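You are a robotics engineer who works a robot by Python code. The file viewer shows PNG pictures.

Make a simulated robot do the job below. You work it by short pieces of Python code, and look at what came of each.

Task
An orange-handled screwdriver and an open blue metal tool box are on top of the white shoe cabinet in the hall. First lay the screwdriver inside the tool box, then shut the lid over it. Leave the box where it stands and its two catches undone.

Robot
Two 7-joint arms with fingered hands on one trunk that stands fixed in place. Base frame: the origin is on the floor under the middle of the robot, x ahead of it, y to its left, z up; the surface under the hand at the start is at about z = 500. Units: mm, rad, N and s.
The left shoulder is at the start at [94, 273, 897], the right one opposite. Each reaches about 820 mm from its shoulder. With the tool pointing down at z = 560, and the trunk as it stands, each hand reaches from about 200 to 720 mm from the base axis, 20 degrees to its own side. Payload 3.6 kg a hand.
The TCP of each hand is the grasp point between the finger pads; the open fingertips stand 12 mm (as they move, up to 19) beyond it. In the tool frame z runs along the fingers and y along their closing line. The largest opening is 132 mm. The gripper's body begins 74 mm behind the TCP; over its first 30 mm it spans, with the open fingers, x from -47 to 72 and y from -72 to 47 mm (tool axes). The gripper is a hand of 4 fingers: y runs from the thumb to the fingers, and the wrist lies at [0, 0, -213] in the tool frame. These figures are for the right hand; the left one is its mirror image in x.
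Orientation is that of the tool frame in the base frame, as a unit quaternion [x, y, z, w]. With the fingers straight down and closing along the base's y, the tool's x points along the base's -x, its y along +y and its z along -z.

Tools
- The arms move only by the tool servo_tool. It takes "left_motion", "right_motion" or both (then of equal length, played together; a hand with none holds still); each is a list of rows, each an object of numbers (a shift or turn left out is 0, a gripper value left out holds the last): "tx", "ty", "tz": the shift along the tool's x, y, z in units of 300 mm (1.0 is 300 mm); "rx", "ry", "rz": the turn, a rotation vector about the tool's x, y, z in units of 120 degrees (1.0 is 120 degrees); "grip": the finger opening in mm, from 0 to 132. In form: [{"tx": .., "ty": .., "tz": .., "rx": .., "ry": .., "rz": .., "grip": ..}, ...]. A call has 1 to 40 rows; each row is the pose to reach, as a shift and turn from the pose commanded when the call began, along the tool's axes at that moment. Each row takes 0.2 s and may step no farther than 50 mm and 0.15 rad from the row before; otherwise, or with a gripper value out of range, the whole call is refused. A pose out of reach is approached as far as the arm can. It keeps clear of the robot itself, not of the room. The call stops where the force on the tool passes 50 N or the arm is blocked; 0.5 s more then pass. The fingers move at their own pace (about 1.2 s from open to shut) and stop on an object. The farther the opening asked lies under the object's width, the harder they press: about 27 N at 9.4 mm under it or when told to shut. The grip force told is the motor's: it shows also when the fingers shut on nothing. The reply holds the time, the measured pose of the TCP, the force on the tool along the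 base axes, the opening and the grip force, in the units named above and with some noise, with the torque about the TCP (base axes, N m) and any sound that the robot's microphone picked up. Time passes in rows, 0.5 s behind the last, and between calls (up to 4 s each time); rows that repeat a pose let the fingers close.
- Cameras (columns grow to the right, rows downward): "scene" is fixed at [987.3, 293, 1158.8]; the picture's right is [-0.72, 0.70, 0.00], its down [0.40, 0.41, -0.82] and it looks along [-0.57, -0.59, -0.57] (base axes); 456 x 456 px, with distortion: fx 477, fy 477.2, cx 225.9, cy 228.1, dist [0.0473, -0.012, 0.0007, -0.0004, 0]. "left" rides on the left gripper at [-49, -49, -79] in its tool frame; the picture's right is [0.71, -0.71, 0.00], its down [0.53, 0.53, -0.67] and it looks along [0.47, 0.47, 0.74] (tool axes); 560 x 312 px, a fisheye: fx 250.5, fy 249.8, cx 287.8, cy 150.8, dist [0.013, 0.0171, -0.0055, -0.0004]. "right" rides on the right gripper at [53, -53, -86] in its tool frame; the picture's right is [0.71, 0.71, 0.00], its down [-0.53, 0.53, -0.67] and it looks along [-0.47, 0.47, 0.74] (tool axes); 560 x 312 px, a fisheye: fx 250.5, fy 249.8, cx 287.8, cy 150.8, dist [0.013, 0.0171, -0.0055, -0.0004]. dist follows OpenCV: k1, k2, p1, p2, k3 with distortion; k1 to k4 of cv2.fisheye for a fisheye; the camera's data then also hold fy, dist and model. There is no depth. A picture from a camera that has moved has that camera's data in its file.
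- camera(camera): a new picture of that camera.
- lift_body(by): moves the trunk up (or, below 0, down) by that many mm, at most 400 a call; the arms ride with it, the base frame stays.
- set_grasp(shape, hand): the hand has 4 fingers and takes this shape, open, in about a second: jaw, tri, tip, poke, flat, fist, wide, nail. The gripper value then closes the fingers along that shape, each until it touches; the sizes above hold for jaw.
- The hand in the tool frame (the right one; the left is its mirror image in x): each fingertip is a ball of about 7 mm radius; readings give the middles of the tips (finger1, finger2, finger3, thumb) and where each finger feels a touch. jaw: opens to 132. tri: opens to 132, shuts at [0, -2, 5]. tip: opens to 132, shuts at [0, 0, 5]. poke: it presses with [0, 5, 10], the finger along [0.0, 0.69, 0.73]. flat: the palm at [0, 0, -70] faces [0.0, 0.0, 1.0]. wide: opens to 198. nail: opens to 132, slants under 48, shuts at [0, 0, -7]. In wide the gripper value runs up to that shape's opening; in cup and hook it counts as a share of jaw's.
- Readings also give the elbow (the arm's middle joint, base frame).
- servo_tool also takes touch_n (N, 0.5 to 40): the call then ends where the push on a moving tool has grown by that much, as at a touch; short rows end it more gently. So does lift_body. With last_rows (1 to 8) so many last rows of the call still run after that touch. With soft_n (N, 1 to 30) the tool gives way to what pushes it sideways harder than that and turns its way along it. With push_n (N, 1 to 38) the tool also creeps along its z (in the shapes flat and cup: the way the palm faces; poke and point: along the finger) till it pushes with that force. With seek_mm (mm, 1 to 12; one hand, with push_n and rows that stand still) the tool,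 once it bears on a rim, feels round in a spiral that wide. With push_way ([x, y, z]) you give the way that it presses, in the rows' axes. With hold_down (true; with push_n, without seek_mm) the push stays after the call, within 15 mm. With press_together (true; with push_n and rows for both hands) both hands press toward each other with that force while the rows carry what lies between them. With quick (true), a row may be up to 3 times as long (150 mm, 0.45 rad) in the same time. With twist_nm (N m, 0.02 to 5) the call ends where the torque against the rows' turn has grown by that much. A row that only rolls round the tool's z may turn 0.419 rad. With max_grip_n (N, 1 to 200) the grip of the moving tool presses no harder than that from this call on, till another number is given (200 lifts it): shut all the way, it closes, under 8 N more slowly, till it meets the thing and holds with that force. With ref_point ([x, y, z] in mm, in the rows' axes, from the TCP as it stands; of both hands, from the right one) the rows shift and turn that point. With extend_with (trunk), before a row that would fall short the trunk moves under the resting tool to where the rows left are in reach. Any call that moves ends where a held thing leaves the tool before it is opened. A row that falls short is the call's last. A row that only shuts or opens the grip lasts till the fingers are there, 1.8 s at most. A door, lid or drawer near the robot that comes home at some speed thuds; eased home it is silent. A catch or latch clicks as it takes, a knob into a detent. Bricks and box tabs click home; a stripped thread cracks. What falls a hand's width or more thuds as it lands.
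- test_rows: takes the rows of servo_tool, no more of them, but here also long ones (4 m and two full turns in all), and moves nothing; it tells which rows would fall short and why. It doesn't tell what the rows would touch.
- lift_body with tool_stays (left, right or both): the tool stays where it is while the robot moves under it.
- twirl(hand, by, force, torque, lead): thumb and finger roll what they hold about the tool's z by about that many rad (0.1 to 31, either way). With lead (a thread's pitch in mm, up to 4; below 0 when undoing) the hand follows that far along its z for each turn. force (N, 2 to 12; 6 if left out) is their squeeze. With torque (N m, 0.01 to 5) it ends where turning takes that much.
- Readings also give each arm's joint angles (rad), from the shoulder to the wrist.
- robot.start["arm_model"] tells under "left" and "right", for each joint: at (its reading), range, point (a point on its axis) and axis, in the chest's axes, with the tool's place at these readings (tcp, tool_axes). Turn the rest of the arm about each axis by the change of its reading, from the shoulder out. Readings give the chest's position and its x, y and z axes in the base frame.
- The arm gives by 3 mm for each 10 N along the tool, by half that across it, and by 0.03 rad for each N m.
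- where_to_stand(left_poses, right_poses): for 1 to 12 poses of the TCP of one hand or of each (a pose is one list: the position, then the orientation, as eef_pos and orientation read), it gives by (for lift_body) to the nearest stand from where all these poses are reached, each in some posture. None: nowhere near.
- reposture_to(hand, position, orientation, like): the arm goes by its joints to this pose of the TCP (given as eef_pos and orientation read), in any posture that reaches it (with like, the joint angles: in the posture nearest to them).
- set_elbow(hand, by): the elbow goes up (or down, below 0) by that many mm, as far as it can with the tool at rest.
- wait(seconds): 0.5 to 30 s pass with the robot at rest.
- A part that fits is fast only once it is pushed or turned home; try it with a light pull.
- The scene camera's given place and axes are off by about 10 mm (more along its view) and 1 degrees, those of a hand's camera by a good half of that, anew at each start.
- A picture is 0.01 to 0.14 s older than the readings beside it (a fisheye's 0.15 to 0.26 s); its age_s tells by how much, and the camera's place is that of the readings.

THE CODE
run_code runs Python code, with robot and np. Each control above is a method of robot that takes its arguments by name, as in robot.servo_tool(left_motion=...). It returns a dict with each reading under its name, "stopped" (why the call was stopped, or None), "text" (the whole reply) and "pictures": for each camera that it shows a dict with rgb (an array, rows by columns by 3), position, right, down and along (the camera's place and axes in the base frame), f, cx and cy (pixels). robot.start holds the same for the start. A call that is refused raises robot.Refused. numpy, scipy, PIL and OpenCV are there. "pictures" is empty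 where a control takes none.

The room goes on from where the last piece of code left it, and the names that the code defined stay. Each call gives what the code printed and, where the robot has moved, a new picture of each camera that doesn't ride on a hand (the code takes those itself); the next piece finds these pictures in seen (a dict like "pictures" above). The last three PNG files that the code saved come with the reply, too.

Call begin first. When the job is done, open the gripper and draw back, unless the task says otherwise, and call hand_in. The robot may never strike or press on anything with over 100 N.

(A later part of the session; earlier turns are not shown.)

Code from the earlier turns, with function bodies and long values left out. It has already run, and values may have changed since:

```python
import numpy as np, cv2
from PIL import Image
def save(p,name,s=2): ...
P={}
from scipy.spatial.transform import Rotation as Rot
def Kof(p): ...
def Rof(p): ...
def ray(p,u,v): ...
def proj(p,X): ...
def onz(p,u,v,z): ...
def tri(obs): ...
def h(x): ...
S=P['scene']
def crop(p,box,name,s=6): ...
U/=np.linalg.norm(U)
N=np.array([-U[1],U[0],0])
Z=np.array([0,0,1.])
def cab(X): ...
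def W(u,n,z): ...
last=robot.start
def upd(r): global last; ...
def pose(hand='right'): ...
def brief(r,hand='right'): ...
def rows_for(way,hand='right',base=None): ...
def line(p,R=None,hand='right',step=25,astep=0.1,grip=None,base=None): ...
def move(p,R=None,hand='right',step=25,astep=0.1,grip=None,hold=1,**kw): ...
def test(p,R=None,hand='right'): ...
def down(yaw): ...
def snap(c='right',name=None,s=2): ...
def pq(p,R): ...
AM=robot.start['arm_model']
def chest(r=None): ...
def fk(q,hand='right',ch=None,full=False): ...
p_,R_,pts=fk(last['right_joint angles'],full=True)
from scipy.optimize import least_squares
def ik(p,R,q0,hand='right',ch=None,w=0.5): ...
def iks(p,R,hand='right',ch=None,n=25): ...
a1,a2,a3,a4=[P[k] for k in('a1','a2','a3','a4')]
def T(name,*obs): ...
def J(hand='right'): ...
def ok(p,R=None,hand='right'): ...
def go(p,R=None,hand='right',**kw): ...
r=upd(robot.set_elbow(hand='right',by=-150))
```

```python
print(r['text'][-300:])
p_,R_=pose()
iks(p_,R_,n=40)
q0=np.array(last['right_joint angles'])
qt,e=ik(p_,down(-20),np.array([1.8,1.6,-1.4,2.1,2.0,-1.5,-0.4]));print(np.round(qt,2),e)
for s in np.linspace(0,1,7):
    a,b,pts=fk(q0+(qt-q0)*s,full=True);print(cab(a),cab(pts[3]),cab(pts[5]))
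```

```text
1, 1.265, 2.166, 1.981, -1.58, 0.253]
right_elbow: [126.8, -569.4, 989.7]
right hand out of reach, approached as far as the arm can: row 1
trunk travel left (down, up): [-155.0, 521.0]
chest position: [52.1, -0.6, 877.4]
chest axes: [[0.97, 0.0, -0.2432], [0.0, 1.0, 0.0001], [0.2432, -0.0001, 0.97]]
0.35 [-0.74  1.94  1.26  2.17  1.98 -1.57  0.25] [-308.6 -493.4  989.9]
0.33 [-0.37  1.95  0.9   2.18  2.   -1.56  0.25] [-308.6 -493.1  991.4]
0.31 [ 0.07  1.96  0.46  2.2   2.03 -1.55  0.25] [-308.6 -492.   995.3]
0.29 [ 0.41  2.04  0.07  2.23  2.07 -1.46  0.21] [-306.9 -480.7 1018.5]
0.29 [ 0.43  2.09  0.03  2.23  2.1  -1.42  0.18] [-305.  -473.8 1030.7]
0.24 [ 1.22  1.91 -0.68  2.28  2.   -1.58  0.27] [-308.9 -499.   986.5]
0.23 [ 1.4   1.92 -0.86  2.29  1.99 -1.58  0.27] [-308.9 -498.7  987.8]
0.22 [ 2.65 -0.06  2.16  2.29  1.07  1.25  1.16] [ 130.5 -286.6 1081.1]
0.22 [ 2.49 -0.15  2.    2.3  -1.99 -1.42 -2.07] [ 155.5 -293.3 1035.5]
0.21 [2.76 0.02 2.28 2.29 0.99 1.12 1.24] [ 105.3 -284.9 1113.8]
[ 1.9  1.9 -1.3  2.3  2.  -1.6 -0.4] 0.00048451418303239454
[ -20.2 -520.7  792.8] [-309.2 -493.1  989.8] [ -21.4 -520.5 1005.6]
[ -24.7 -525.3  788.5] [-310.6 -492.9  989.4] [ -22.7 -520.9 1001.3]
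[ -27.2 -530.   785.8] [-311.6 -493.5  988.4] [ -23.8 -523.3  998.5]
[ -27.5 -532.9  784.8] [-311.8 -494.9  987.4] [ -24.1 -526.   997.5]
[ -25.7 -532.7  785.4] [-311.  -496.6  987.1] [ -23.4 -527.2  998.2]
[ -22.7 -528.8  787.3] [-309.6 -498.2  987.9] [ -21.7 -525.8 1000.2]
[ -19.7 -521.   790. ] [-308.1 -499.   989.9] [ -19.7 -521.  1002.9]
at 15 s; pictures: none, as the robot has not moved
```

```python
qt,e=ik(p_,down(-20),np.array([1.6,1.9,-1.05,2.3,2.0,-1.58,-0.4]));print(qt)
r=upd(robot.reposture_to(hand='right',position=[float(x) for x in p_],orientation=[float(x) for x in down(-20).as_quat()],like=[float(x) for x in qt])); brief(r); J()
def grip(g,hand='right',n=2,**kw):
    r=upd(robot.servo_tool(**{hand+'_motion':[{'grip':float(g)}]*n},**kw)); brief(r,hand); print('   tips',r[hand+'_fingertips']); return r
go(W(120,-540,700),down(45))
ims=[]
for sh in ('tip','tri','jaw'):
    upd(robot.set_grasp(shape=sh,hand='right'))
    grip(30)
    s=snap('scene'); c=proj(s,pose()[0]+[0,0,50])[0].astype(int)
    ims.append(np.array(Image.fromarray(s['rgb']).crop((c[0]-70,c[1]-70,c[0]+70,c[1]+70)).resize((560,560),Image.BICUBIC)))
Image.fromarray(np.hstack(ims)).save('shapes.png')
```

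```text
[ 1.6  1.9 -1.1  2.3  2.  -1.6 -0.4]
t 20.7 stop None pos [ 352.1 -385.3  788.5] cab [ -20.5 -521.5  788.5] q [0.174, 0.985, -0.002, -0.002] F [0.0, 0.5, 0.2] M [0.0, 0.0, -0.02] w 131.6 gf 0.0
q [-0.703, 1.944, 1.232, 2.166, 1.983, -1.587, -0.442] elbow cab [-306.  -495.1  986.8] chest [51.6, 0.8, 875.6]
t 23.5 stop None pos [ 466.2 -297.   702.7] cab [ 122.7 -539.   702.7] q [-0.385, 0.923, 0.002, 0.0] F [-0.1, 0.4, 0.3] M [0.01, -0.01, -0.01] w 131.6 gf 0.0
q [-0.939, 2.471, 1.14, 1.843, 1.96, -1.196, -1.532] elbow cab [-152.6 -523.3 1010.8] chest [51.6, 0.7, 875.6]
t 27.3 stop None pos [ 466.3 -297.1  702.8] cab [ 122.7 -539.1  702.8] q [-0.384, 0.923, 0.003, 0.001] F [0.4, 0.0, 0.3] M [-0.01, -0.01, 0.02] w 31.3 gf 0.0
   tips [[94.6, 0.6, -8.0], [0.1, 21.9, 4.0], [-95.1, -0.1, -7.4], [0.5, -22.2, 4.9]]
t 31.2 stop None pos [ 466.3 -297.1  702.8] cab [ 122.7 -539.1  702.8] q [-0.384, 0.923, 0.003, 0.001] F [-0.2, -1.0, -0.7] M [-0.02, -0.02, 0.03] w 29.6 gf 0.1
   tips [[21.2, 0.2, 6.3], [0.0, 21.6, 4.3], [-21.4, -0.8, 5.7], [-0.2, -22.4, 5.5]]
t 34.8 stop None pos [ 466.3 -297.1  702.8] cab [ 122.7 -539.1  702.8] q [-0.384, 0.923, 0.003, 0.001] F [-0.2, 0.1, 0.1] M [0.02, 0.0, 0.01] w 29.9 gf 0.0
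   tips [[20.6, -0.2, 5.4], [0.0, 21.5, 5.6], [-20.4, -0.6, 4.9], [0.2, -21.5, 4.2]]
at 35 s; pictures: scene, shapes.png
```

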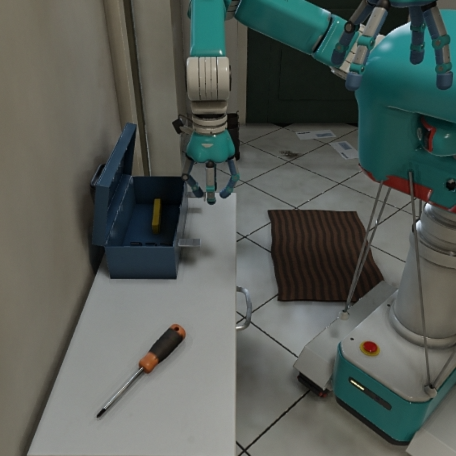

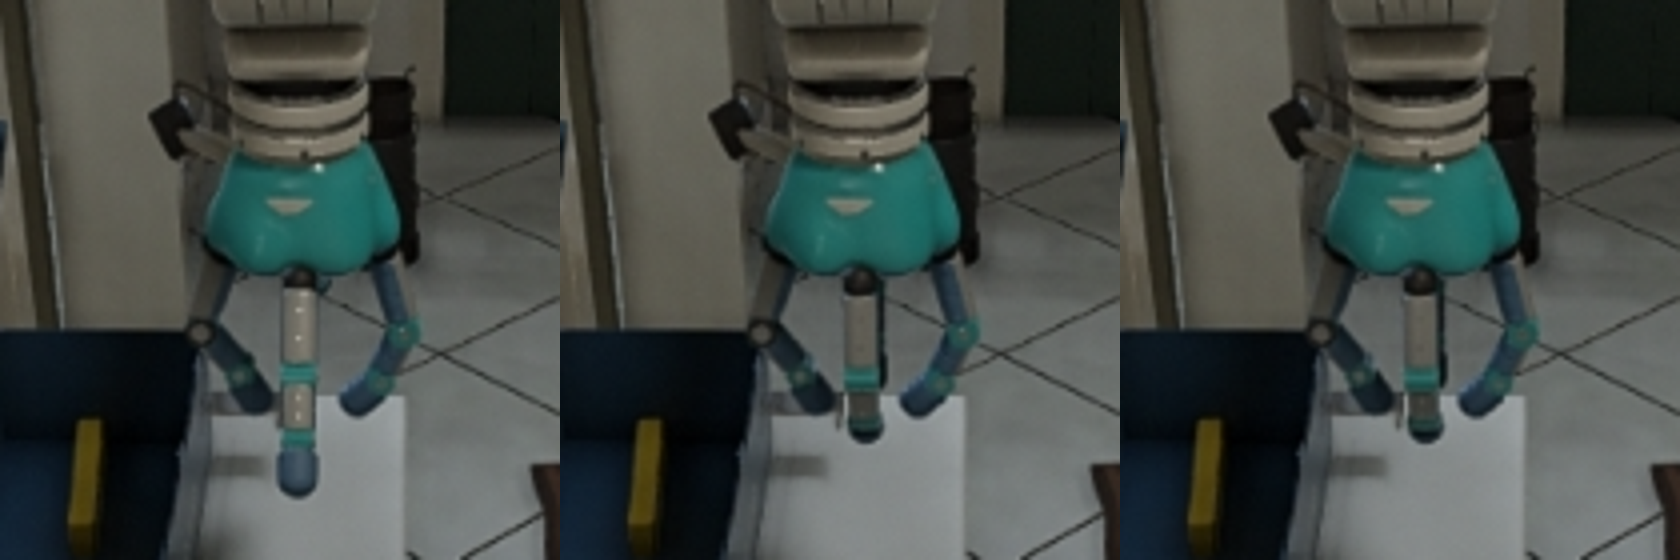

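```python
tgt=W(270,-510,720)
test(tgt,down(-30))
iks(tgt,down(-30),n=40)
q0=np.array(last['right_joint angles'])
qt,e=ik(tgt,down(-30),np.array([1.9,1.0,-1.9,1.1,2.0,-1.2,-0.6]));print(np.array2string(qt,precision=2),e)
for s in np.linspace(0,1,7):
    a,b,pts=fk(q0+(qt-q0)*s,full=True);print(cab(a),cab(pts[3]),cab(pts[5]))
```

```text
right hand would fall short: row 4, 5, 6, 7, 8, 9, 10 (row 4: joint 1, 2 at its end (1 is at the shoulder); short by 17.0 mm and 0.14 rad; another posture of the arm reaches the last pose; with extend_with the robot looks for a place from which the rows are in reach)
right fingertips at the last pose, as now bent (base frame): [[532.0, -164.0, 714.0], [561.0, -156.0, 715.0], [568.0, -185.0, 715.0], [539.0, -193.0, 715.0]]
0.74 [ 2.11  0.91 -1.82  1.56  1.99 -1.27 -0.1 ] [  -9.1 -529.2 1007.6]
0.59 [ 1.95  0.93 -1.56  1.56  1.84 -1.42 -0.05] [ -15.1 -544.7  969.5]
0.30 [ 1.65  0.87 -1.1   1.55  1.58 -1.7  -0.01] [ -13.4 -554.8  894.4]
0.28 [ 1.63  0.86 -1.07  1.55  1.56 -1.72 -0.01] [ -12.8 -554.6  889.5]
0.22 [ 1.58  0.83 -0.98  1.55  1.5  -1.79 -0.01] [ -10.  -553.1  873.2]
0.17 [ 2.41  0.77 -2.31  1.55 -0.76  1.    2.83] [  17.6 -478.5 1071. ]
0.14 [ 2.46  0.71 -2.42  1.54  2.5  -0.94 -0.39] [  26.9 -462.3 1082.8]
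0.05 [ 1.45  0.72 -0.74  1.54  1.33 -1.96 -0.04] [   1.3 -543.1  830.2]
0.02 [ 1.43  0.7  -0.7   1.54  1.3  -1.99 -0.05] [   3.7 -540.6  823.6]
0.02 [ 1.43  0.7  -0.7   1.54  1.3  -1.99 -0.05] [   3.7 -540.5  823.2]
[ 2.15  0.9  -1.88  1.55  2.03 -1.24 -0.12] 0.0012862062196902484
[ 122.4 -537.2  705. ] [-151.7 -524.3 1012.1] [ 121.7 -537.6  917.9]
[  31.8 -646.5  770.2] [-246.2 -498.3 1033.8] [  12.8 -615.9  980. ]
[ -23.7 -684.9  760.2] [-310.1 -494.4  982.9] [ -77.2 -665.4  965.3]
[  21.1 -670.3  704.6] [-301.1 -523.2  908.5] [ -65.3 -690.9  898.1]
[ 134.2 -608.3  673.3] [-217.6 -562.9  873.8] [  49.5 -673.3  857.5]
[ 228.9 -531.3  680. ] [-100.8 -573.7  913.9] [ 185.  -600.5  876.5]
[ 270. -510.  720.] [  -7.1 -525.  1015.4] [ 270.  -510.   932.9]
at 35 s; pictures: scene
```

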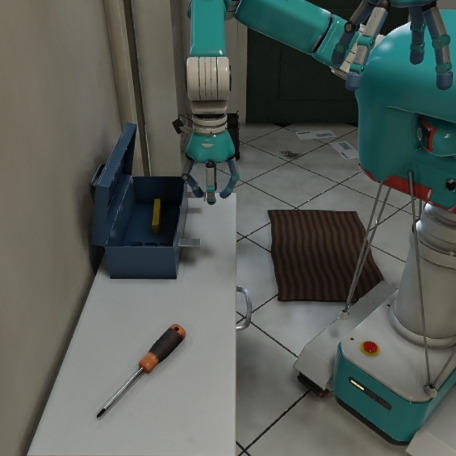

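```python
go(W(20,-500,790),down(20))
go([304.8,-377,803],down(0),hold=2)
```

```text
t 36.6 stop None pos [ 361.8 -340.1  789.9] cab [  18.2 -496.2  789.9] q [-0.173, 0.985, -0.001, 0.003] F [0.0, -0.1, -0.7] M [0.02, 0.0, -0.02] w 30.9 gf 0.0
q [-0.623, 2.08, 1.159, 2.18, 2.03, -1.494, -1.028] elbow cab [-271.  -499.6 1014.8] chest [51.7, 0.8, 875.5]
t 37.8 stop None pos [ 306.3 -378.4  801.8] cab [ -48.2 -484.4  801.8] q [0.002, 1.0, -0.002, 0.002] F [0.5, 0.0, 0.2] M [-0.02, -0.02, 0.0] w 30.9 gf 0.1
q [-0.531, 1.831, 1.197, 2.309, 2.042, -1.686, -0.7] elbow cab [-335.6 -482.1  970.4] chest [51.7, 0.8, 875.6]
at 38 s; pictures: scene
```

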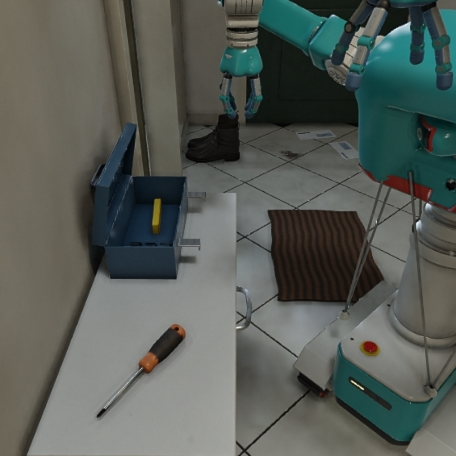

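```python
qs=robot.start['right_joint angles']
r=upd(robot.reposture_to(hand='right',position=[304.8,-377,803.1],orientation=[0,1,0,0],like=list(qs))); brief(r); J()
test(tgt,down(-30))
test([675,-195,600],down(-30))
```

```text
t 41.2 stop None pos [ 305.4 -377.1  802.3] cab [ -48.  -482.9  802.3] q [0.001, 1.0, 0.0, -0.002] F [0.5, -0.3, 0.6] M [0.0, 0.0, -0.02] w 30.9 gf 0.0
q [0.909, 2.244, -0.396, 2.386, 2.222, -1.384, -0.901] elbow cab [-329.6 -430.  1053.9] chest [51.5, 0.8, 875.7]
every row is in reach
right fingertips at the last pose, as now bent (base frame): [[531.0, -161.0, 717.0], [560.0, -154.0, 717.0], [569.0, -183.0, 717.0], [539.0, -191.0, 717.0]]
every row is in reach
right fingertips at the last pose, as now bent (base frame): [[656.0, -183.0, 597.0], [685.0, -176.0, 597.0], [694.0, -205.0, 597.0], [664.0, -213.0, 597.0]]
at 41 s; pictures: scene
```

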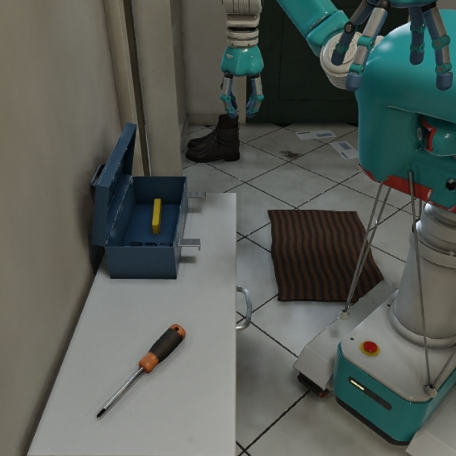

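```python
go(W(230,-500,700),down(-30),grip=100,hold=3); snap('right','b1')
go(W(290,-590,630),down(-30),hold=3); snap('right','b2')
```

```text
t 44.4 stop None pos [ 513.2 -190.5  702.1] cab [ 231.  -496.3  702.1] q [0.258, 0.966, 0.002, 0.0] F [0.5, 0.2, 0.4] M [-0.05, 0.0, 0.01] w 99.8 gf 0.1
q [1.525, 0.944, -0.998, 1.761, 1.541, -1.731, 0.08] elbow cab [ -45.  -567.8  872.9] chest [52.7, -0.2, 875.1]
t 46.3 stop None pos [ 623.6 -220.9  631. ] cab [ 288.1 -595.5  631. ] q [0.258, 0.966, 0.001, 0.004] F [-0.1, -0.9, 0.4] M [0.03, -0.01, -0.02] w 99.8 gf 0.1
q [1.511, 0.754, -1.072, 1.18, 1.396, -1.599, -0.333] elbow cab [   3.7 -545.2  845.1] chest [52.8, -0.2, 875.1]
at 46 s; pictures: scene, b1.png, b2.png
```

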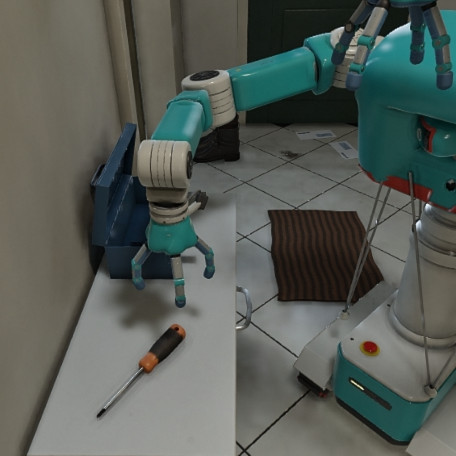

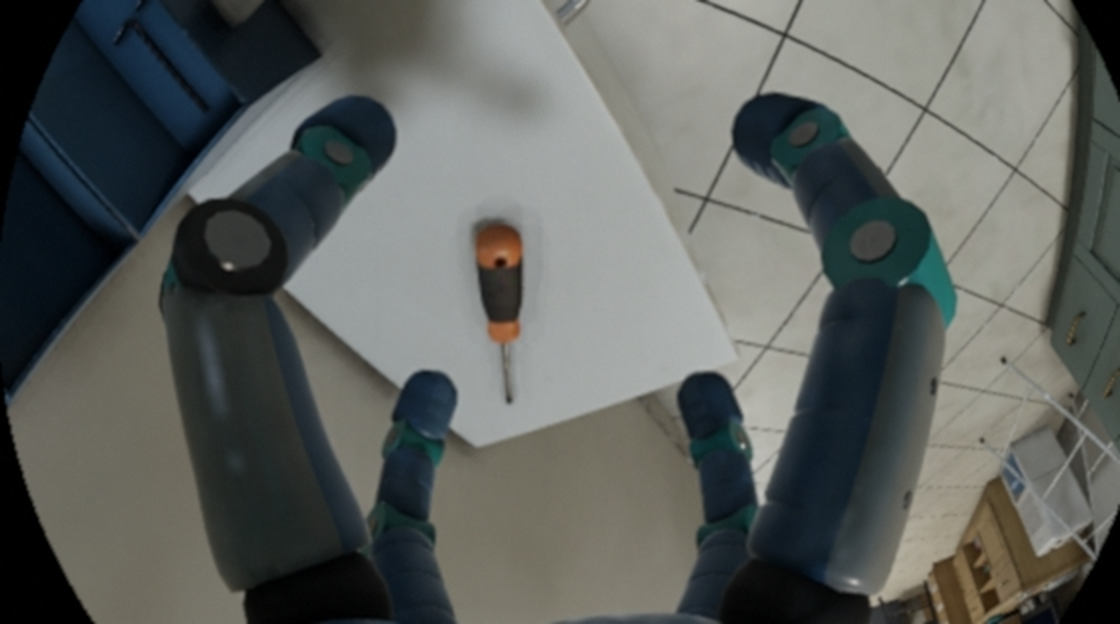

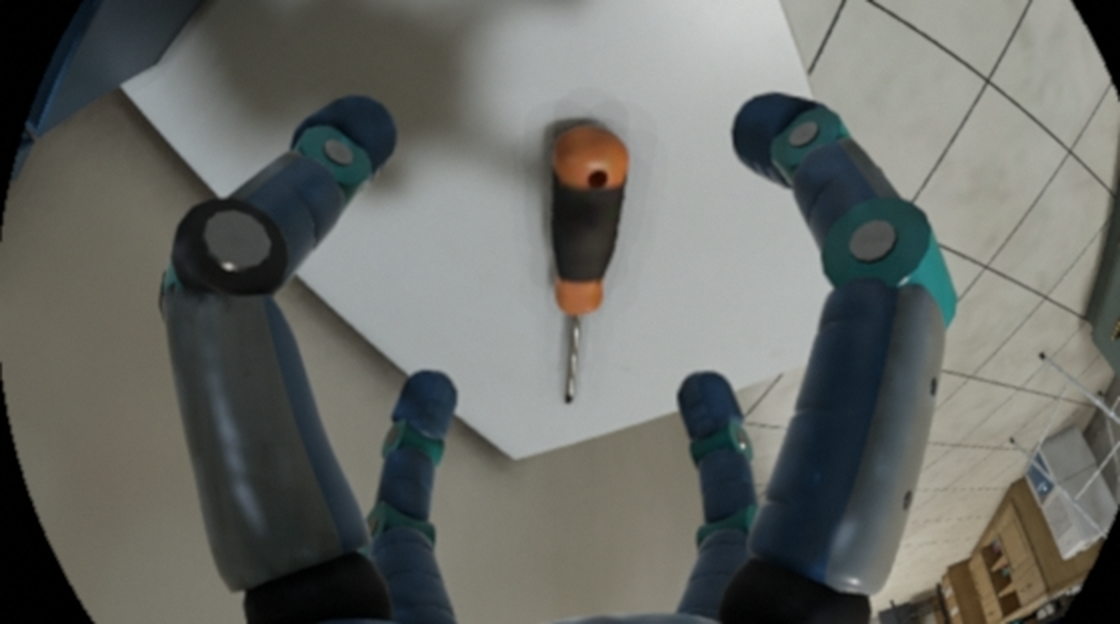

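```python
def c1(x,y): return (70+(x+.5)/6-.5,110+(y+.5)/6-.5)
def c2(x,y): return (80+(x+.5)/7-.5,310+(y+.5)/7-.5)
def H(x,y): return (h(x),h(y))
P['S']=S
OBS={
'tip':[('S',c2(119,751)),('b1',H(509,403)),('b2',H(569,402)),('r1',H(419,432)),('a1',H(569,468))],
'hole':[('S',c2(676,132)),('b1',H(501,262)),('b2',H(597,179))],
'cabB':[('b1',H(478,447)),('b2',H(517,459)),('a1',H(523,486))],
'cabF':[('b1',H(738,359)),('r1',H(564,452)),('a2',H(1079,121))],
'rimPF':[('S',c1(624,820)),('a1',H(597,362)),('a2',H(775,162)),('r1',H(409,294))],
'rimMF':[('S',c1(699,399)),('a2',H(327,97)),('a3',H(370,365))],
'basePF':[('S',c1(640,1012)),('r1',H(426,246)),('a3',H(552,49)),('a2',H(742,115))],
'hingeP':[('S',c1(210,818)),('a1',H(449,378)),('a2',H(711,313)),('a3',H(722,203))],
'hingeM':[('S',c1(372,398)),('a2',H(341,264)),('a3',H(501,420))],
'lidPi':[('S',c1(235,462)),('a1',H(457,511)),('a2',H(767,433)),('a3',H(747,335))],
'lidPo':[('S',c1(158,455)),('a1',H(432,518)),('a3',H(782,361))],
'lidMo':[('S',c1(343,75)),('a1',H(176,176)),('a3',H(477,557))],
'lidMi':[('S',c1(400,86)),('a3',H(456,543))],
}
def corr(p,x,hand=True):
    q=dict(p);R=Rof(p); R2=R@Rot.from_rotvec(x[3:6]).as_matrix()
    q['position']=np.array(p['position'])+R@x[:3]; q['right'],q['down'],q['along']=R2[:,0],R2[:,1],R2[:,2]; return q
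def BA():
    global XS,XH,PT
    names=list(OBS); X0=np.array([tri([(P[k],*uv) for k,uv in OBS[n]])[0] for n in names])
    def f(x):
        res=[x[:3]/10,x[3:6]/0.017,x[6:9]/4,x[9:12]/0.01]
        C={k:corr(P[k],x[:6] if k=='S' else x[6:12]) for k in set(k for n in names for k,_ in OBS[n])}
        for i,n in enumerate(names):
            for k,uv in OBS[n]: res.append((proj(C[k],x[12+3*i:15+3*i])[0]-uv)/0.7)
        return np.concatenate(res)
    s=least_squares(f,np.r_[np.zeros(12),X0.ravel()],loss='soft_l1',x_scale='jac')
    XS,XH=s.x[:6],s.x[6:12];PT={n:s.x[12+3*i:15+3*i] for i,n in enumerate(names)}
    print('scene',XS[:3],np.degrees(XS[3:]),'hand',XH[:3],np.degrees(XH[3:]),'rms',np.sqrt(np.mean(s.fun[12:]**2))*0.7)
    for n in names: print(n,PT[n],cab(PT[n]))
BA()
```

```text
scene [ 4.9 -4.4 -4.3] [ 0.  -0.8  0.2] hand [ 1.8 -3.  -1.2] [-0.2  0.3  0.1] rms 0.43791737085363075
tip [ 828.  -166.7  503.8] [ 471.6 -700.7  503.8]
hole [ 640.8 -203.3  530. ] [ 312.7 -595.1  530. ]
cabB [ 929.8 -186.4  498.6] [ 530.1 -786.3  498.6]
cabF [726.4  27.6 491.4] [ 535.9 -491.1  491.4]
rimPF [ 533.4 -340.3  583.5] [ 140.  -617.   583.5]
rimMF [ 325.7 -550.8  582.6] [-155.7 -620.7  582.6]
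basePF [ 535.9 -339.2  500.3] [ 142.6 -618.   500.3]
hingeP [ 633.9 -438.   584.4] [ 142.8 -757.2  584.4]
hingeM [ 421.7 -653.6  579.9] [-159.7 -761.3  579.9]
lidPi [ 612.3 -418.4  721.6] [ 141.2 -728.1  721.6]
lidPo [ 628.7 -432.6  727.1] [ 143.  -749.7  727.1]
lidMo [ 417.6 -642.6  727.4] [-154.9 -750.5  727.4]
lidMi [ 399.8 -634.7  718.3] [-161.9 -732.5  718.3]
at 46 s; pictures: none, as the robot has not moved
```

```python
def CH(p): return corr(p,XH)
def CS(p): return corr(p,XS)
b2=CH(P['b2']);b1=CH(P['b1'])
for nm,p,l,r_ in [('end',b2,(552,160),(629,160)),('mid',b2,(552,215),(623,215)),('mid2',b2,(554,250),(613,250)),('front',b2,(556,297),(603,297)),('end',b1,(476,243),(523,243)),('front',b1,(488,332),(520,332))]:
    a=onz(p,*H(*l),515);b=onz(p,*H(*r_),515);print(nm,(a+b)/2,np.linalg.norm(a-b))
Sc=CS(S)
print('end',onz(Sc,*c2(712,118),515),'front',onz(Sc,*c2(440,408),513),'black0',onz(Sc,*c2(680,160),520),'black1',onz(Sc,*c2(520,335),517))
for a,b in [((550,205),(652,288)),((628,125),(728,205)),((483,293),(553,372)),((415,365),(497,432))]:
    a=onz(Sc,*c2(*a),515);b=onz(Sc,*c2(*b),515);print((a+b)/2,np.linalg.norm(a-b))
test([680,-198,515],down(-33))
```

```text
end [ 639.9 -205.9  515. ] 33.91229987973161
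mid [ 668.2 -199.2  515. ] 33.555378135115006
mid2 [ 688.6 -195.4  515. ] 29.34097024186049
front [ 719.5 -188.8  515. ] 25.27302198613743
end [ 636.7 -206.8  515. ] 31.774913063884426
front [ 720.2 -189.2  515. ] 25.282599470942024
end [ 622.9 -212.6  515. ] front [ 727.7 -187.   513. ] black0 [ 640.7 -203.1  520. ] black1 [ 702.6 -188.4  517. ]
[ 670.4 -198.6  515. ] 39.54114978086213
[ 639.5 -206.3  515. ] 39.624776698465965
[ 701.6 -191.1  515. ] 31.82619425214731
[ 724.1 -185.3  515. ] 30.169193168579046
right hand would fall short: row 4 (row 4: the arm is stretched; short by 10.0 mm and 0.0 rad; the last pose is in reach with the trunk moved by -100.0 mm; with extend_with the robot looks for a place from which the rows are in reach)
right fingertips at the last pose, as now bent (base frame): [[631.0, -166.0, 508.0], [709.0, -149.0, 508.0], [725.0, -227.0, 507.0], [647.0, -244.0, 509.0]]
at 46 s; pictures: scene
```

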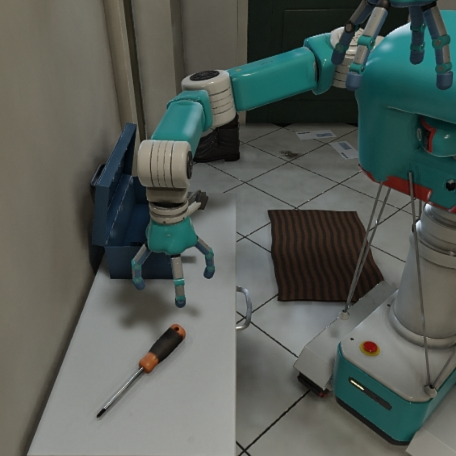

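```python
r=upd(robot.lift_body(by=-100,tool_stays='right')); brief(r); J(); print(r['left_eef_pos'],r['chest axes'])
G=np.array([677,-197.7,516.])
test(G,down(-33))
go(G+[0,0,60],down(-33),grip=85,hold=3); snap('right','b3')
```

```text
t 49.1 stop None pos [ 623.7 -220.4  631.4] cab [ 288.5 -595.2  631.4] q [0.258, 0.966, 0.001, 0.004] F [-0.2, 0.6, 0.8] M [0.03, 0.01, 0.03] w 99.8 gf 0.0
q [1.756, 0.908, -0.977, 1.367, 1.492, -1.794, -0.218] elbow cab [   6.6 -578.3  784.4] chest [82.6, -0.3, 776.2]
[418.3, -10.8, 880.9] [[0.9223, 0.0, -0.3864], [0.0, 1.0, 0.0], [0.3864, 0.0, 0.9223]]
every row is in reach
right fingertips at the last pose, as now bent (base frame): [[630.0, -167.0, 509.0], [707.0, -150.0, 510.0], [724.0, -228.0, 509.0], [646.0, -245.0, 510.0]]
t 50.7 stop None pos [ 674.2 -196.6  576.7] cab [ 341.2 -613.8  576.7] q [0.282, 0.959, -0.004, -0.003] F [0.0, 0.2, -0.1] M [0.02, -0.01, 0.04] w 84.7 gf 0.2
q [1.766, 0.696, -1.04, 0.997, 1.395, -1.691, -0.344] elbow cab [  64.4 -550.6  762.2] chest [82.6, -0.3, 776.2]
at 51 s; pictures: scene, b3.png
```

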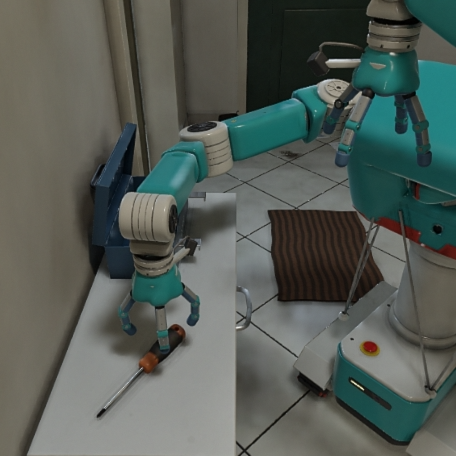

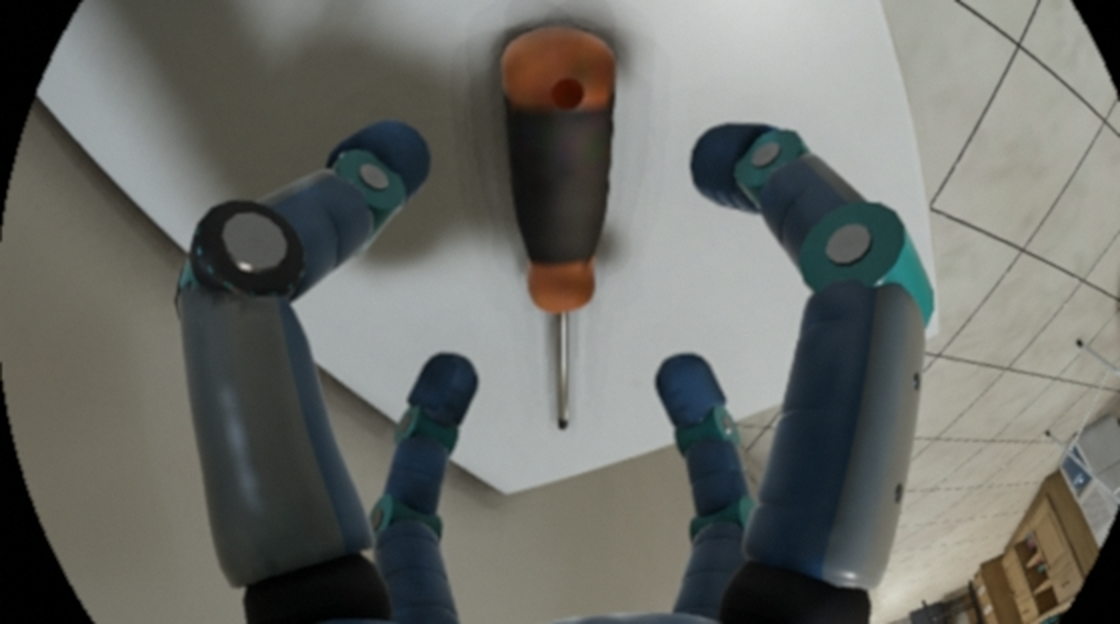

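```python
go([677,-197.7,535],down(-33),step=15,hold=2)
r=move([677,-197.7,503],down(-33),step=3,hold=1,touch_n=3); print(r['text']); snap('right','b4')
```

```text
t 51.7 stop None pos [ 678.1 -197.   534.7] cab [ 343.7 -616.9  534.7] q [0.286, 0.958, 0.001, 0.0] F [-0.2, 0.1, 0.3] M [0.04, 0.01, 0.0] w 85.0 gf 0.2
q [1.705, 0.672, -1.045, 0.97, 1.358, -1.618, -0.356] elbow cab [  62.3 -545.   740.6] chest [82.6, -0.3, 776.2]
t 54.0 stop stopped in row 9 (right hand): the force on the tool changed by as much as was asked; the commanded pose now lies on the row's line, as far along as the tool got pos [ 678.9 -197.4  513.5] cab [ 344.  -617.7  513.5] q [0.286, 0.958, 0.001, 0.0] F [-0.7, -0.5, -0.1] M [0.0, 0.01, 0.03] w 85.7 gf 0.1
clock: 54.0
left_eef_pos: [418.4, -10.8, 880.6]
left_orientation: [0.0, 1.0, -0.001, -0.002]
left_wrist_force: [0.0, -0.1, -0.2]
left_moment: [0.01, 0.02, -0.03]
left_gripper_width: 132.0
left_grasp_force: 0.0
left_shape: jaw
left_fingertips: [[-73.3, -0.2, 4.9], [0.0, 73.1, 5.6], [72.3, 0.3, 4.4], [0.4, -73.3, 4.7]]
left_joint angles: [2.468, 0.534, -1.007, 1.346, -1.091, 2.007, -0.01]
left_elbow: [390.3, 248.0, 960.2]
right_eef_pos: [678.9, -197.4, 513.5]
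right_orientation: [0.286, 0.958, 0.001, 0.0]
right_wrist_force: [-0.7, -0.5, -0.1]
right_moment: [0.0, 0.01, 0.03]
right_gripper_width: 85.7
right_grasp_force: 0.1
right_shape: jaw
right_fingertips: [[49.6, 0.3, 6.0], [-0.4, 49.1, 5.6], [-48.9, 0.2, 6.0], [0.7, -49.2, 4.3]]
right_joint angles: [1.674, 0.656, -1.049, 0.953, 1.339, -1.585, -0.365]
right_elbow: [425.6, -345.0, 732.6]
right joints allow a turn about the tool's z of: [3.491, -2.618]
trunk travel left (down, up): [-54.0, 622.0]
chest position: [82.6, -0.3, 776.1]
chest axes: [[0.9223, 0.0, -0.3866], [0.0, 1.0, 0.0], [0.3866, 0.0, 0.9223]]
stopped in row 9 (right hand): the force on the tool changed by as much as was asked; the commanded pose now lies on the row's line, as far along as the tool got
at 54 s; pictures: scene, b4.png
```

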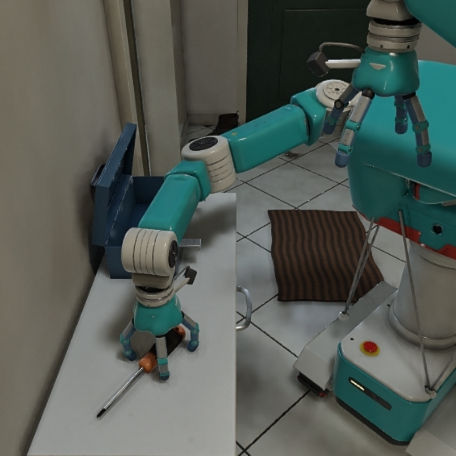

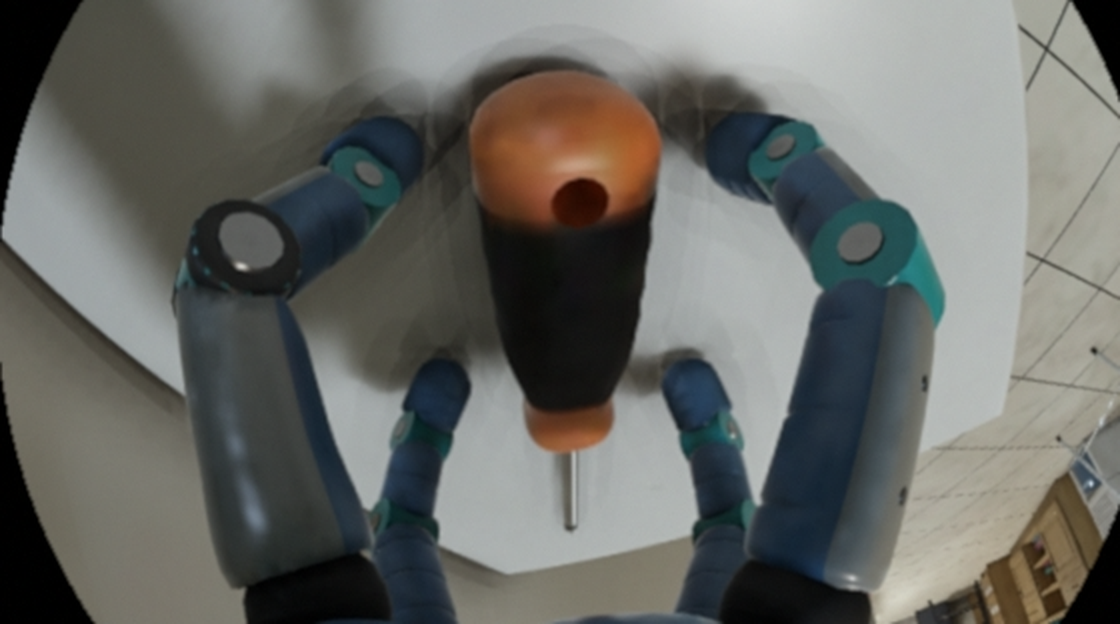

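```python
move([678.5,-197.4,517.5],down(-33),step=3,hold=2)
r=upd(robot.servo_tool(right_motion=[{'grip':g} for g in (78,72,66,60,55,50,45,40,35,30,20,20,20)],max_grip_n=18)); print(r['text'][r['text'].find('right_eef'):]); snap('right','b5')
```

```text
t 54.9 stop None pos [ 679.5 -199.3  516.4] cab [ 343.1 -619.5  516.4] q [0.283, 0.959, 0.001, -0.001] F [0.4, 0.0, -1.8] M [-0.05, 0.01, 0.02] w 85.9 gf 0.1
right_eef_pos: [679.5, -199.3, 516.0]
right_orientation: [0.283, 0.959, 0.001, -0.001]
right_wrist_force: [-0.4, -0.2, -0.6]
right_mean force: [0.15, 0.07, -0.04]
right_moment: [0.01, 0.02, -0.01]
right_gripper_width: 47.3
right_grasp_force: 17.7
right_shape: jaw
right_fingertips: [[27.3, 0.1, 4.2], [0.0, 24.0, 2.5], [-25.3, 0.3, 2.5], [-0.1, -28.6, 4.2]]
right_touch: [[23.5, -2.7, 2.6], [-2.1, 21.9, 3.9], [-21.7, 1.7, 4.4], [1.5, -26.5, 3.3]]
right_joint angles: [1.679, 0.658, -1.047, 0.951, 1.342, -1.592, -0.377]
right_elbow: [427.5, -344.5, 731.3]
right joints allow a turn about the tool's z of: [3.491, -2.618]
trunk travel left (down, up): [-54.0, 622.0]
chest position: [82.7, -0.3, 776.2]
chest axes: [[0.9223, 0.0, -0.3866], [0.0, 1.0, 0.0], [0.3866, 0.0, 0.9223]]
at 58 s; pictures: scene, b5.png
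```

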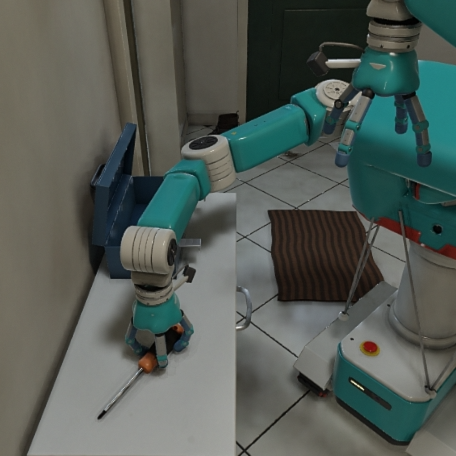

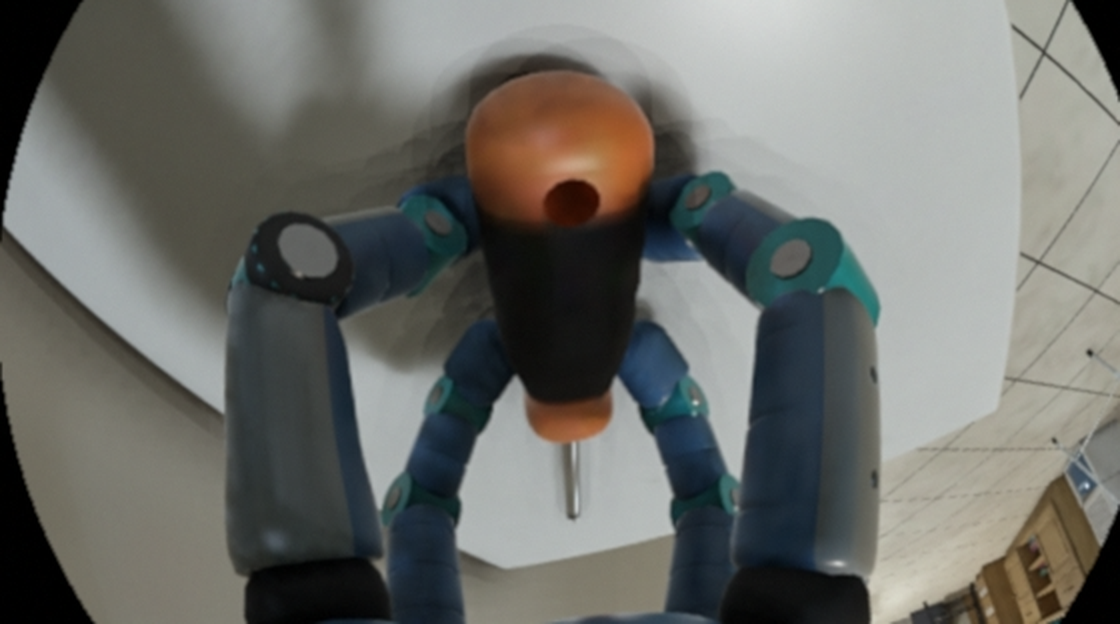

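```python
p_,R_=pose()
r=move(p_+[0,0,30],down(-33),step=6,hold=3); print(r['right_fingertips'],r.get('right_touch'),r.get('right_mean force')); snap('right','b6')
```

```text
t 60.4 stop None pos [ 679.  -197.6  547.3] cab [ 343.9 -617.9  547.3] q [0.282, 0.959, -0.001, 0.001] F [0.1, -0.2, -1.7] M [-0.03, 0.06, 0.02] w 47.3 gf 17.1
  >> right_touch: [[24.6, -3.2, 3.0], [-2.0, 21.9, 3.1], [-22.5, 1.4, 4.0], [2.2, -27.4, 3.3]]
[[27.3, 0.1, 4.2], [0.0, 24.0, 2.5], [-25.3, 0.3, 2.5], [-0.1, -28.6, 4.2]] [[24.6, -3.2, 3.0], [-2.0, 21.9, 3.1], [-22.5, 1.4, 4.0], [2.2, -27.4, 3.3]] [-0.04, 0.29, -0.89]
at 60 s; pictures: scene, b6.png
```

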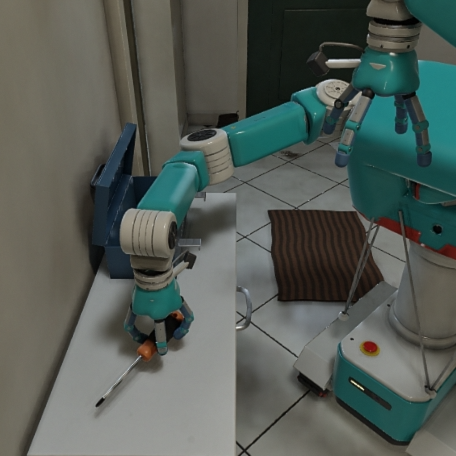

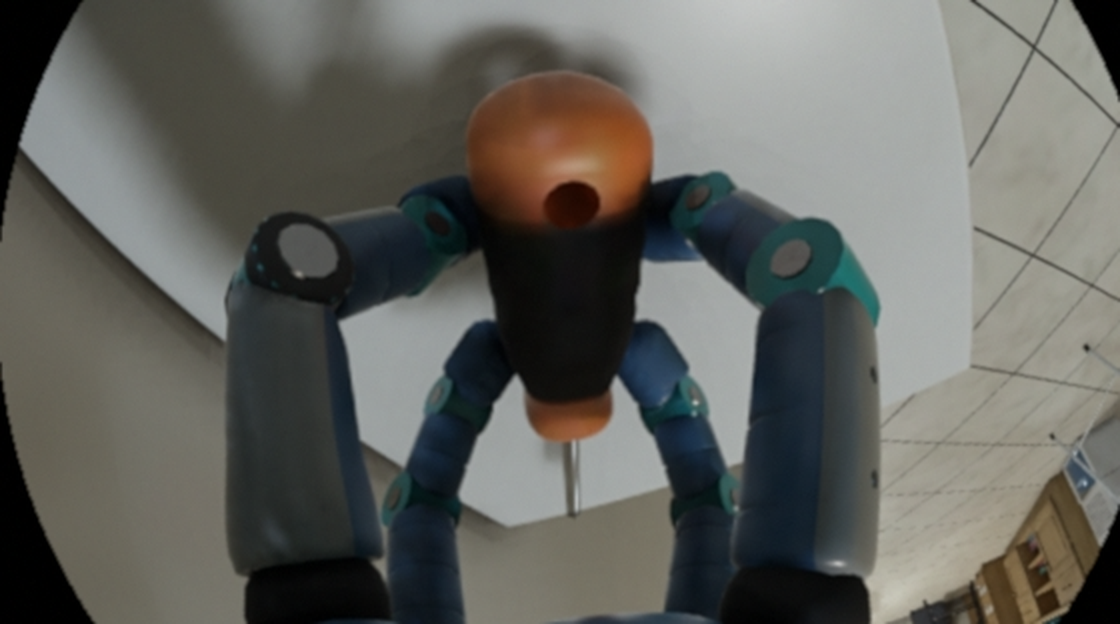

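```python
def ortho(p,z,ur=(-190,170),nr=(-790,-570),s=2.5):
    us=np.arange(ur[0],ur[1],1/s);ns=np.arange(nr[1],nr[0],-1/s)
    uu,nn=np.meshgrid(us,ns);X=uu.reshape(-1,1)*U+nn.reshape(-1,1)*N+z*Z
    uv=proj(p,X).astype(np.float32).reshape(*uu.shape,2)
    im=cv2.remap(np.ascontiguousarray(p['rgb']),uv[...,0],uv[...,1],cv2.INTER_CUBIC)
    im=(255*(im/255.)**0.6).astype(np.uint8).copy()
    for u in range(int(np.ceil(ur[0]/50))*50,ur[1],50):
        x=int((u-ur[0])*s);cv2.line(im,(x,0),(x,14),(255,0,0),1);cv2.putText(im,str(u),(x+2,26),0,0.45,(255,0,0))
    for n in range(int(np.ceil(nr[0]/20))*20,nr[1],20):
        y=int((nr[1]-n)*s);cv2.line(im,(0,y),(14,y),(255,0,0),1);cv2.putText(im,str(n),(16,y+4),0,0.45,(255,0,0))
    return im
Image.fromarray(np.vstack([np.hstack([ortho(CH(P['a1']),504),ortho(CH(P['a2']),504)]),np.hstack([ortho(CH(P['a3']),504),ortho(CH(P['a1']),529)])])).save('o.png')
def T(name,*obs):
    X,e=tri([(CS(P[k]) if k[0] in 'Ss' else CH(P[k]),*uv) for k,uv in obs]); print(name,cab(X),e); return X
T('rule +u',('S',c1(514,690)),('a1',H(484,186)),('a2',H(532,165)),('a3',H(507,256)))
T('rule -u',('S',c1(527,534)),('a1',H(429,48)),('a2',H(382,163)),('a3',H(459,345)))
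```

```text
rule +u [ -17.6 -682.7  527. ] [1.3, 1.3, 0.7, 1.8]
rule -u [-136.4 -695.1  528.6] [1.4, 1.4, 0.8, 1.2]
at 60 s; pictures: o.png
```

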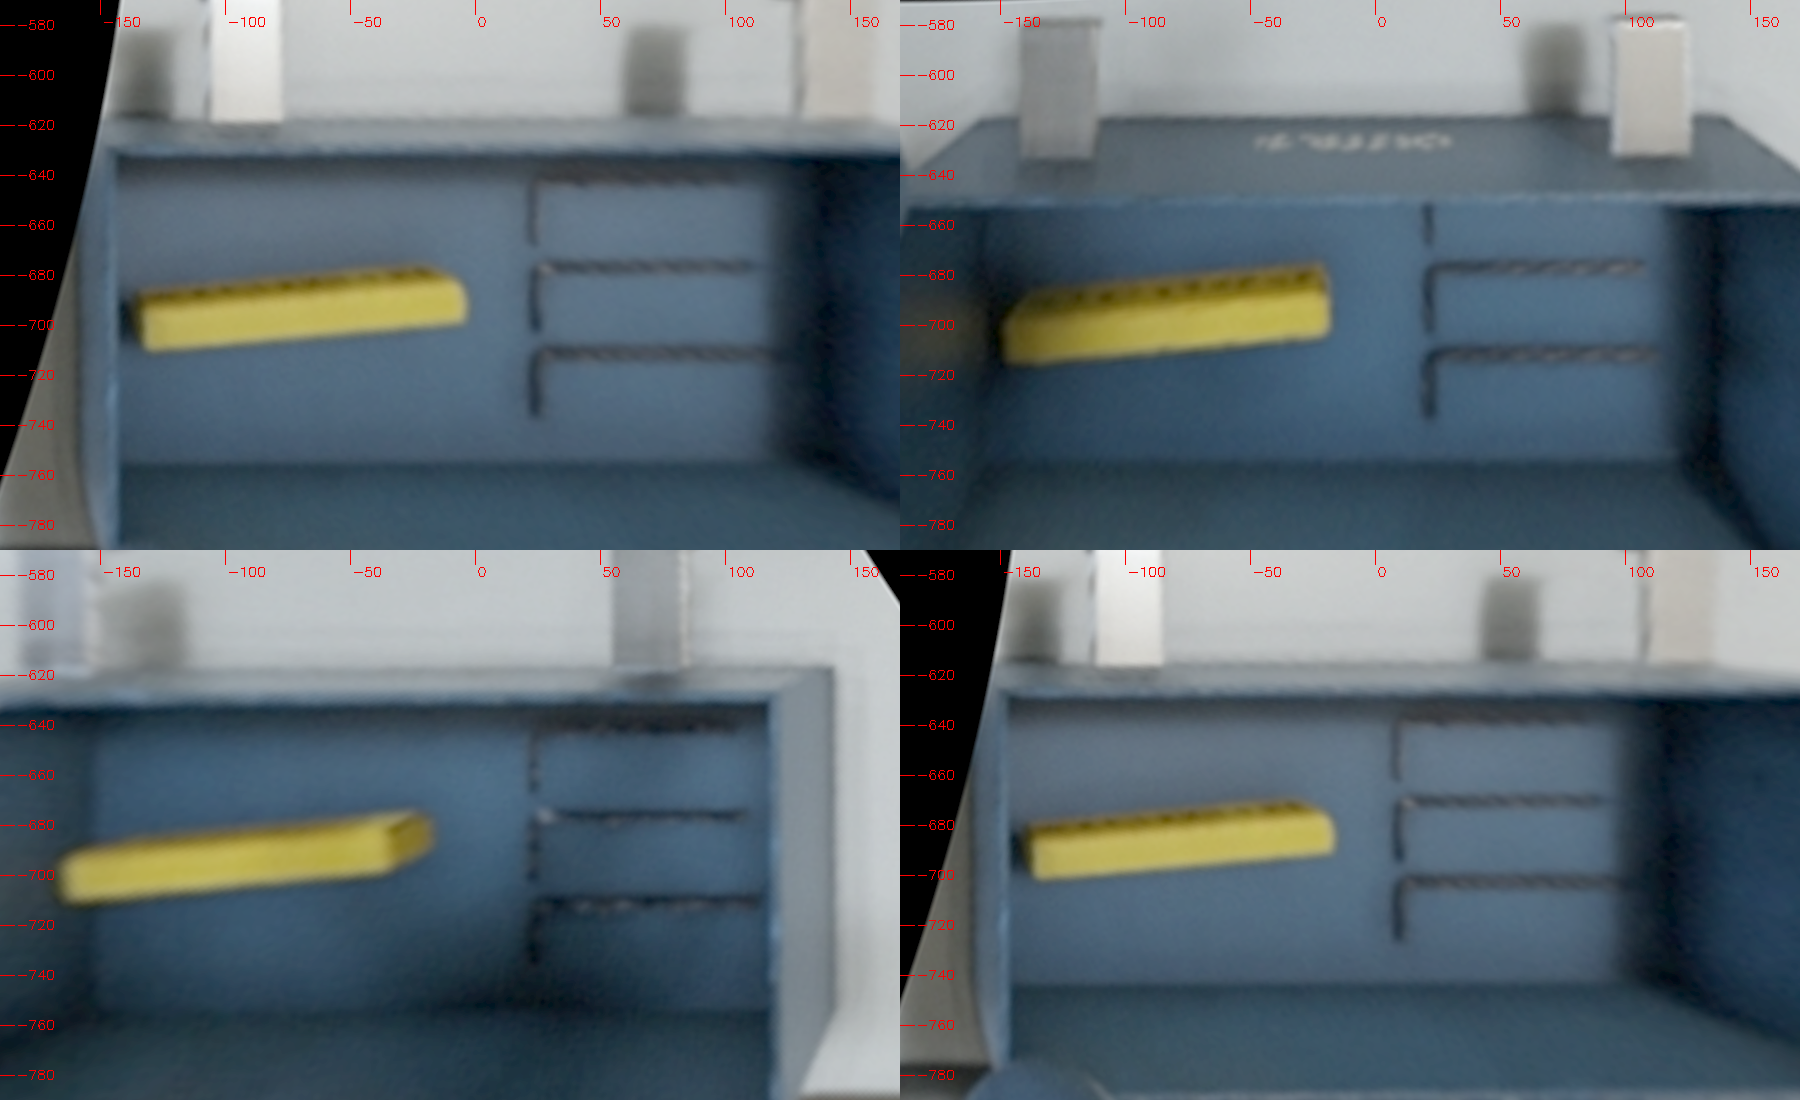

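```python
go(W(310,-570,660),down(-33),step=20)
go(W(290,-570,670),down(-175.3),step=20,astep=0.1)
r=upd(robot.lift_body(by=100,tool_stays='right')); brief(r); J()
Rp=Rot.from_rotvec(-U*np.radians(9))*down(-175.3)
print('tool z in cab',cab(Rp.apply([0,0,100])))
test(W(58,-650,670),Rp)
```

```text
t 62.5 stop None pos [ 619.  -187.6  660.9] cab [ 308.3 -568.6  660.9] q [0.286, 0.958, -0.002, 0.001] F [0.4, 0.7, -0.7] M [-0.02, 0.03, 0.01] w 47.2 gf 18.8
  >> right_touch: [[23.7, -1.0, 2.4], [-2.1, 22.7, 3.0], [-22.2, 2.3, 4.1], [1.4, -27.4, 3.2]]
q [1.871, 0.867, -1.044, 1.342, 1.566, -1.812, -0.099] elbow cab [  27.3 -570.3  809.5] chest [82.8, -0.2, 774.3]
t 68.2 stop None pos [ 609.2 -201.6  668.9] cab [ 291.5 -571.7  668.9] q [0.999, 0.04, 0.0, -0.003] F [1.1, -0.2, -1.1] M [-0.01, -0.01, -0.02] w 47.4 gf 17.6
  >> right_touch: [[24.0, -1.8, 2.8], [-1.6, 21.3, 2.8], [-21.5, 2.2, 2.8], [2.2, -25.9, 2.8]]
q [1.89, 0.939, -1.094, 1.405, 1.632, -1.778, 2.391] elbow cab [   7.9 -576.4  822.4] chest [80.1, -0.1, 776.8]
t 70.4 stop None pos [ 607.5 -202.4  669. ] cab [ 289.7 -571.1  669. ] q [0.999, 0.04, 0.0, -0.003] F [-0.6, -0.6, -0.2] M [0.04, 0.0, 0.01] w 47.4 gf 17.7
  >> right_touch: [[24.2, -2.0, 2.6], [-1.8, 22.1, 3.2], [-21.8, 1.5, 4.1], [1.6, -26.2, 2.0]]
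q [1.641, 0.812, -1.208, 1.272, 1.552, -1.58, 2.297] elbow cab [  -0.1 -548.5  879.8] chest [53.5, -0.4, 873.5]
tool z in cab [ -0.  -15.6 -98.8]
every row is in reach
right fingertips at the last pose, as now bent (base frame): [[527.0, -419.0, 669.0], [503.0, -446.0, 669.0], [476.0, -423.0, 665.0], [498.0, -392.0, 663.0]]
at 70 s; pictures: scene
```

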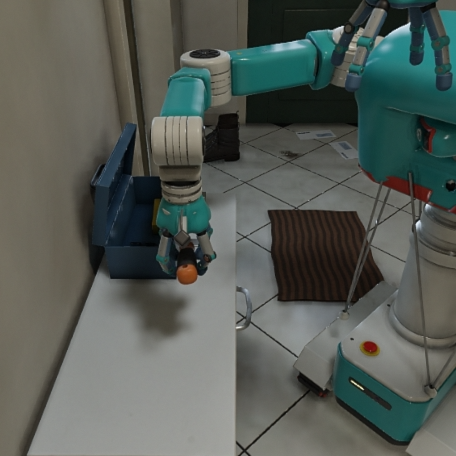

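```python
go(W(58,-655,665),Rp,step=20,hold=3); snap('right','c1r')
test(W(58,-697,518),Rp)
print(cab(fk(last['right_joint angles'],full=True)[2]))
```

```text
t 74.1 stop None pos [ 504.4 -426.   665.4] cab [  59.2 -657.6  665.4] q [0.996, 0.042, 0.051, 0.059] F [-0.1, -0.2, -0.4] M [0.03, -0.01, 0.01] w 47.4 gf 18.2
  >> right_touch: [[24.2, -1.8, 2.0], [-2.3, 22.2, 3.6], [-21.8, 1.6, 3.5], [1.9, -26.1, 2.1]]
q [1.356, 1.511, -1.168, 1.85, 1.492, -1.401, 2.175] elbow cab [-222.  -561.8  920. ] chest [51.2, 0.2, 879.7]
every row is in reach
right fingertips at the last pose, as now bent (base frame): [[558.0, -451.0, 517.0], [534.0, -478.0, 517.0], [507.0, -456.0, 512.0], [530.0, -425.0, 510.0]]
[[-101.  -201.5  876.4]
 [-129.5 -262.5  886.4]
 [-164.3 -348.7  897.4]
 [-218.9 -561.1  919.2]
 [-131.6 -600.7  907. ]
 [  60.5 -623.6  876.5]
 [  60.3 -632.1  822.1]]
at 74 s; pictures: scene, c1r.png
```

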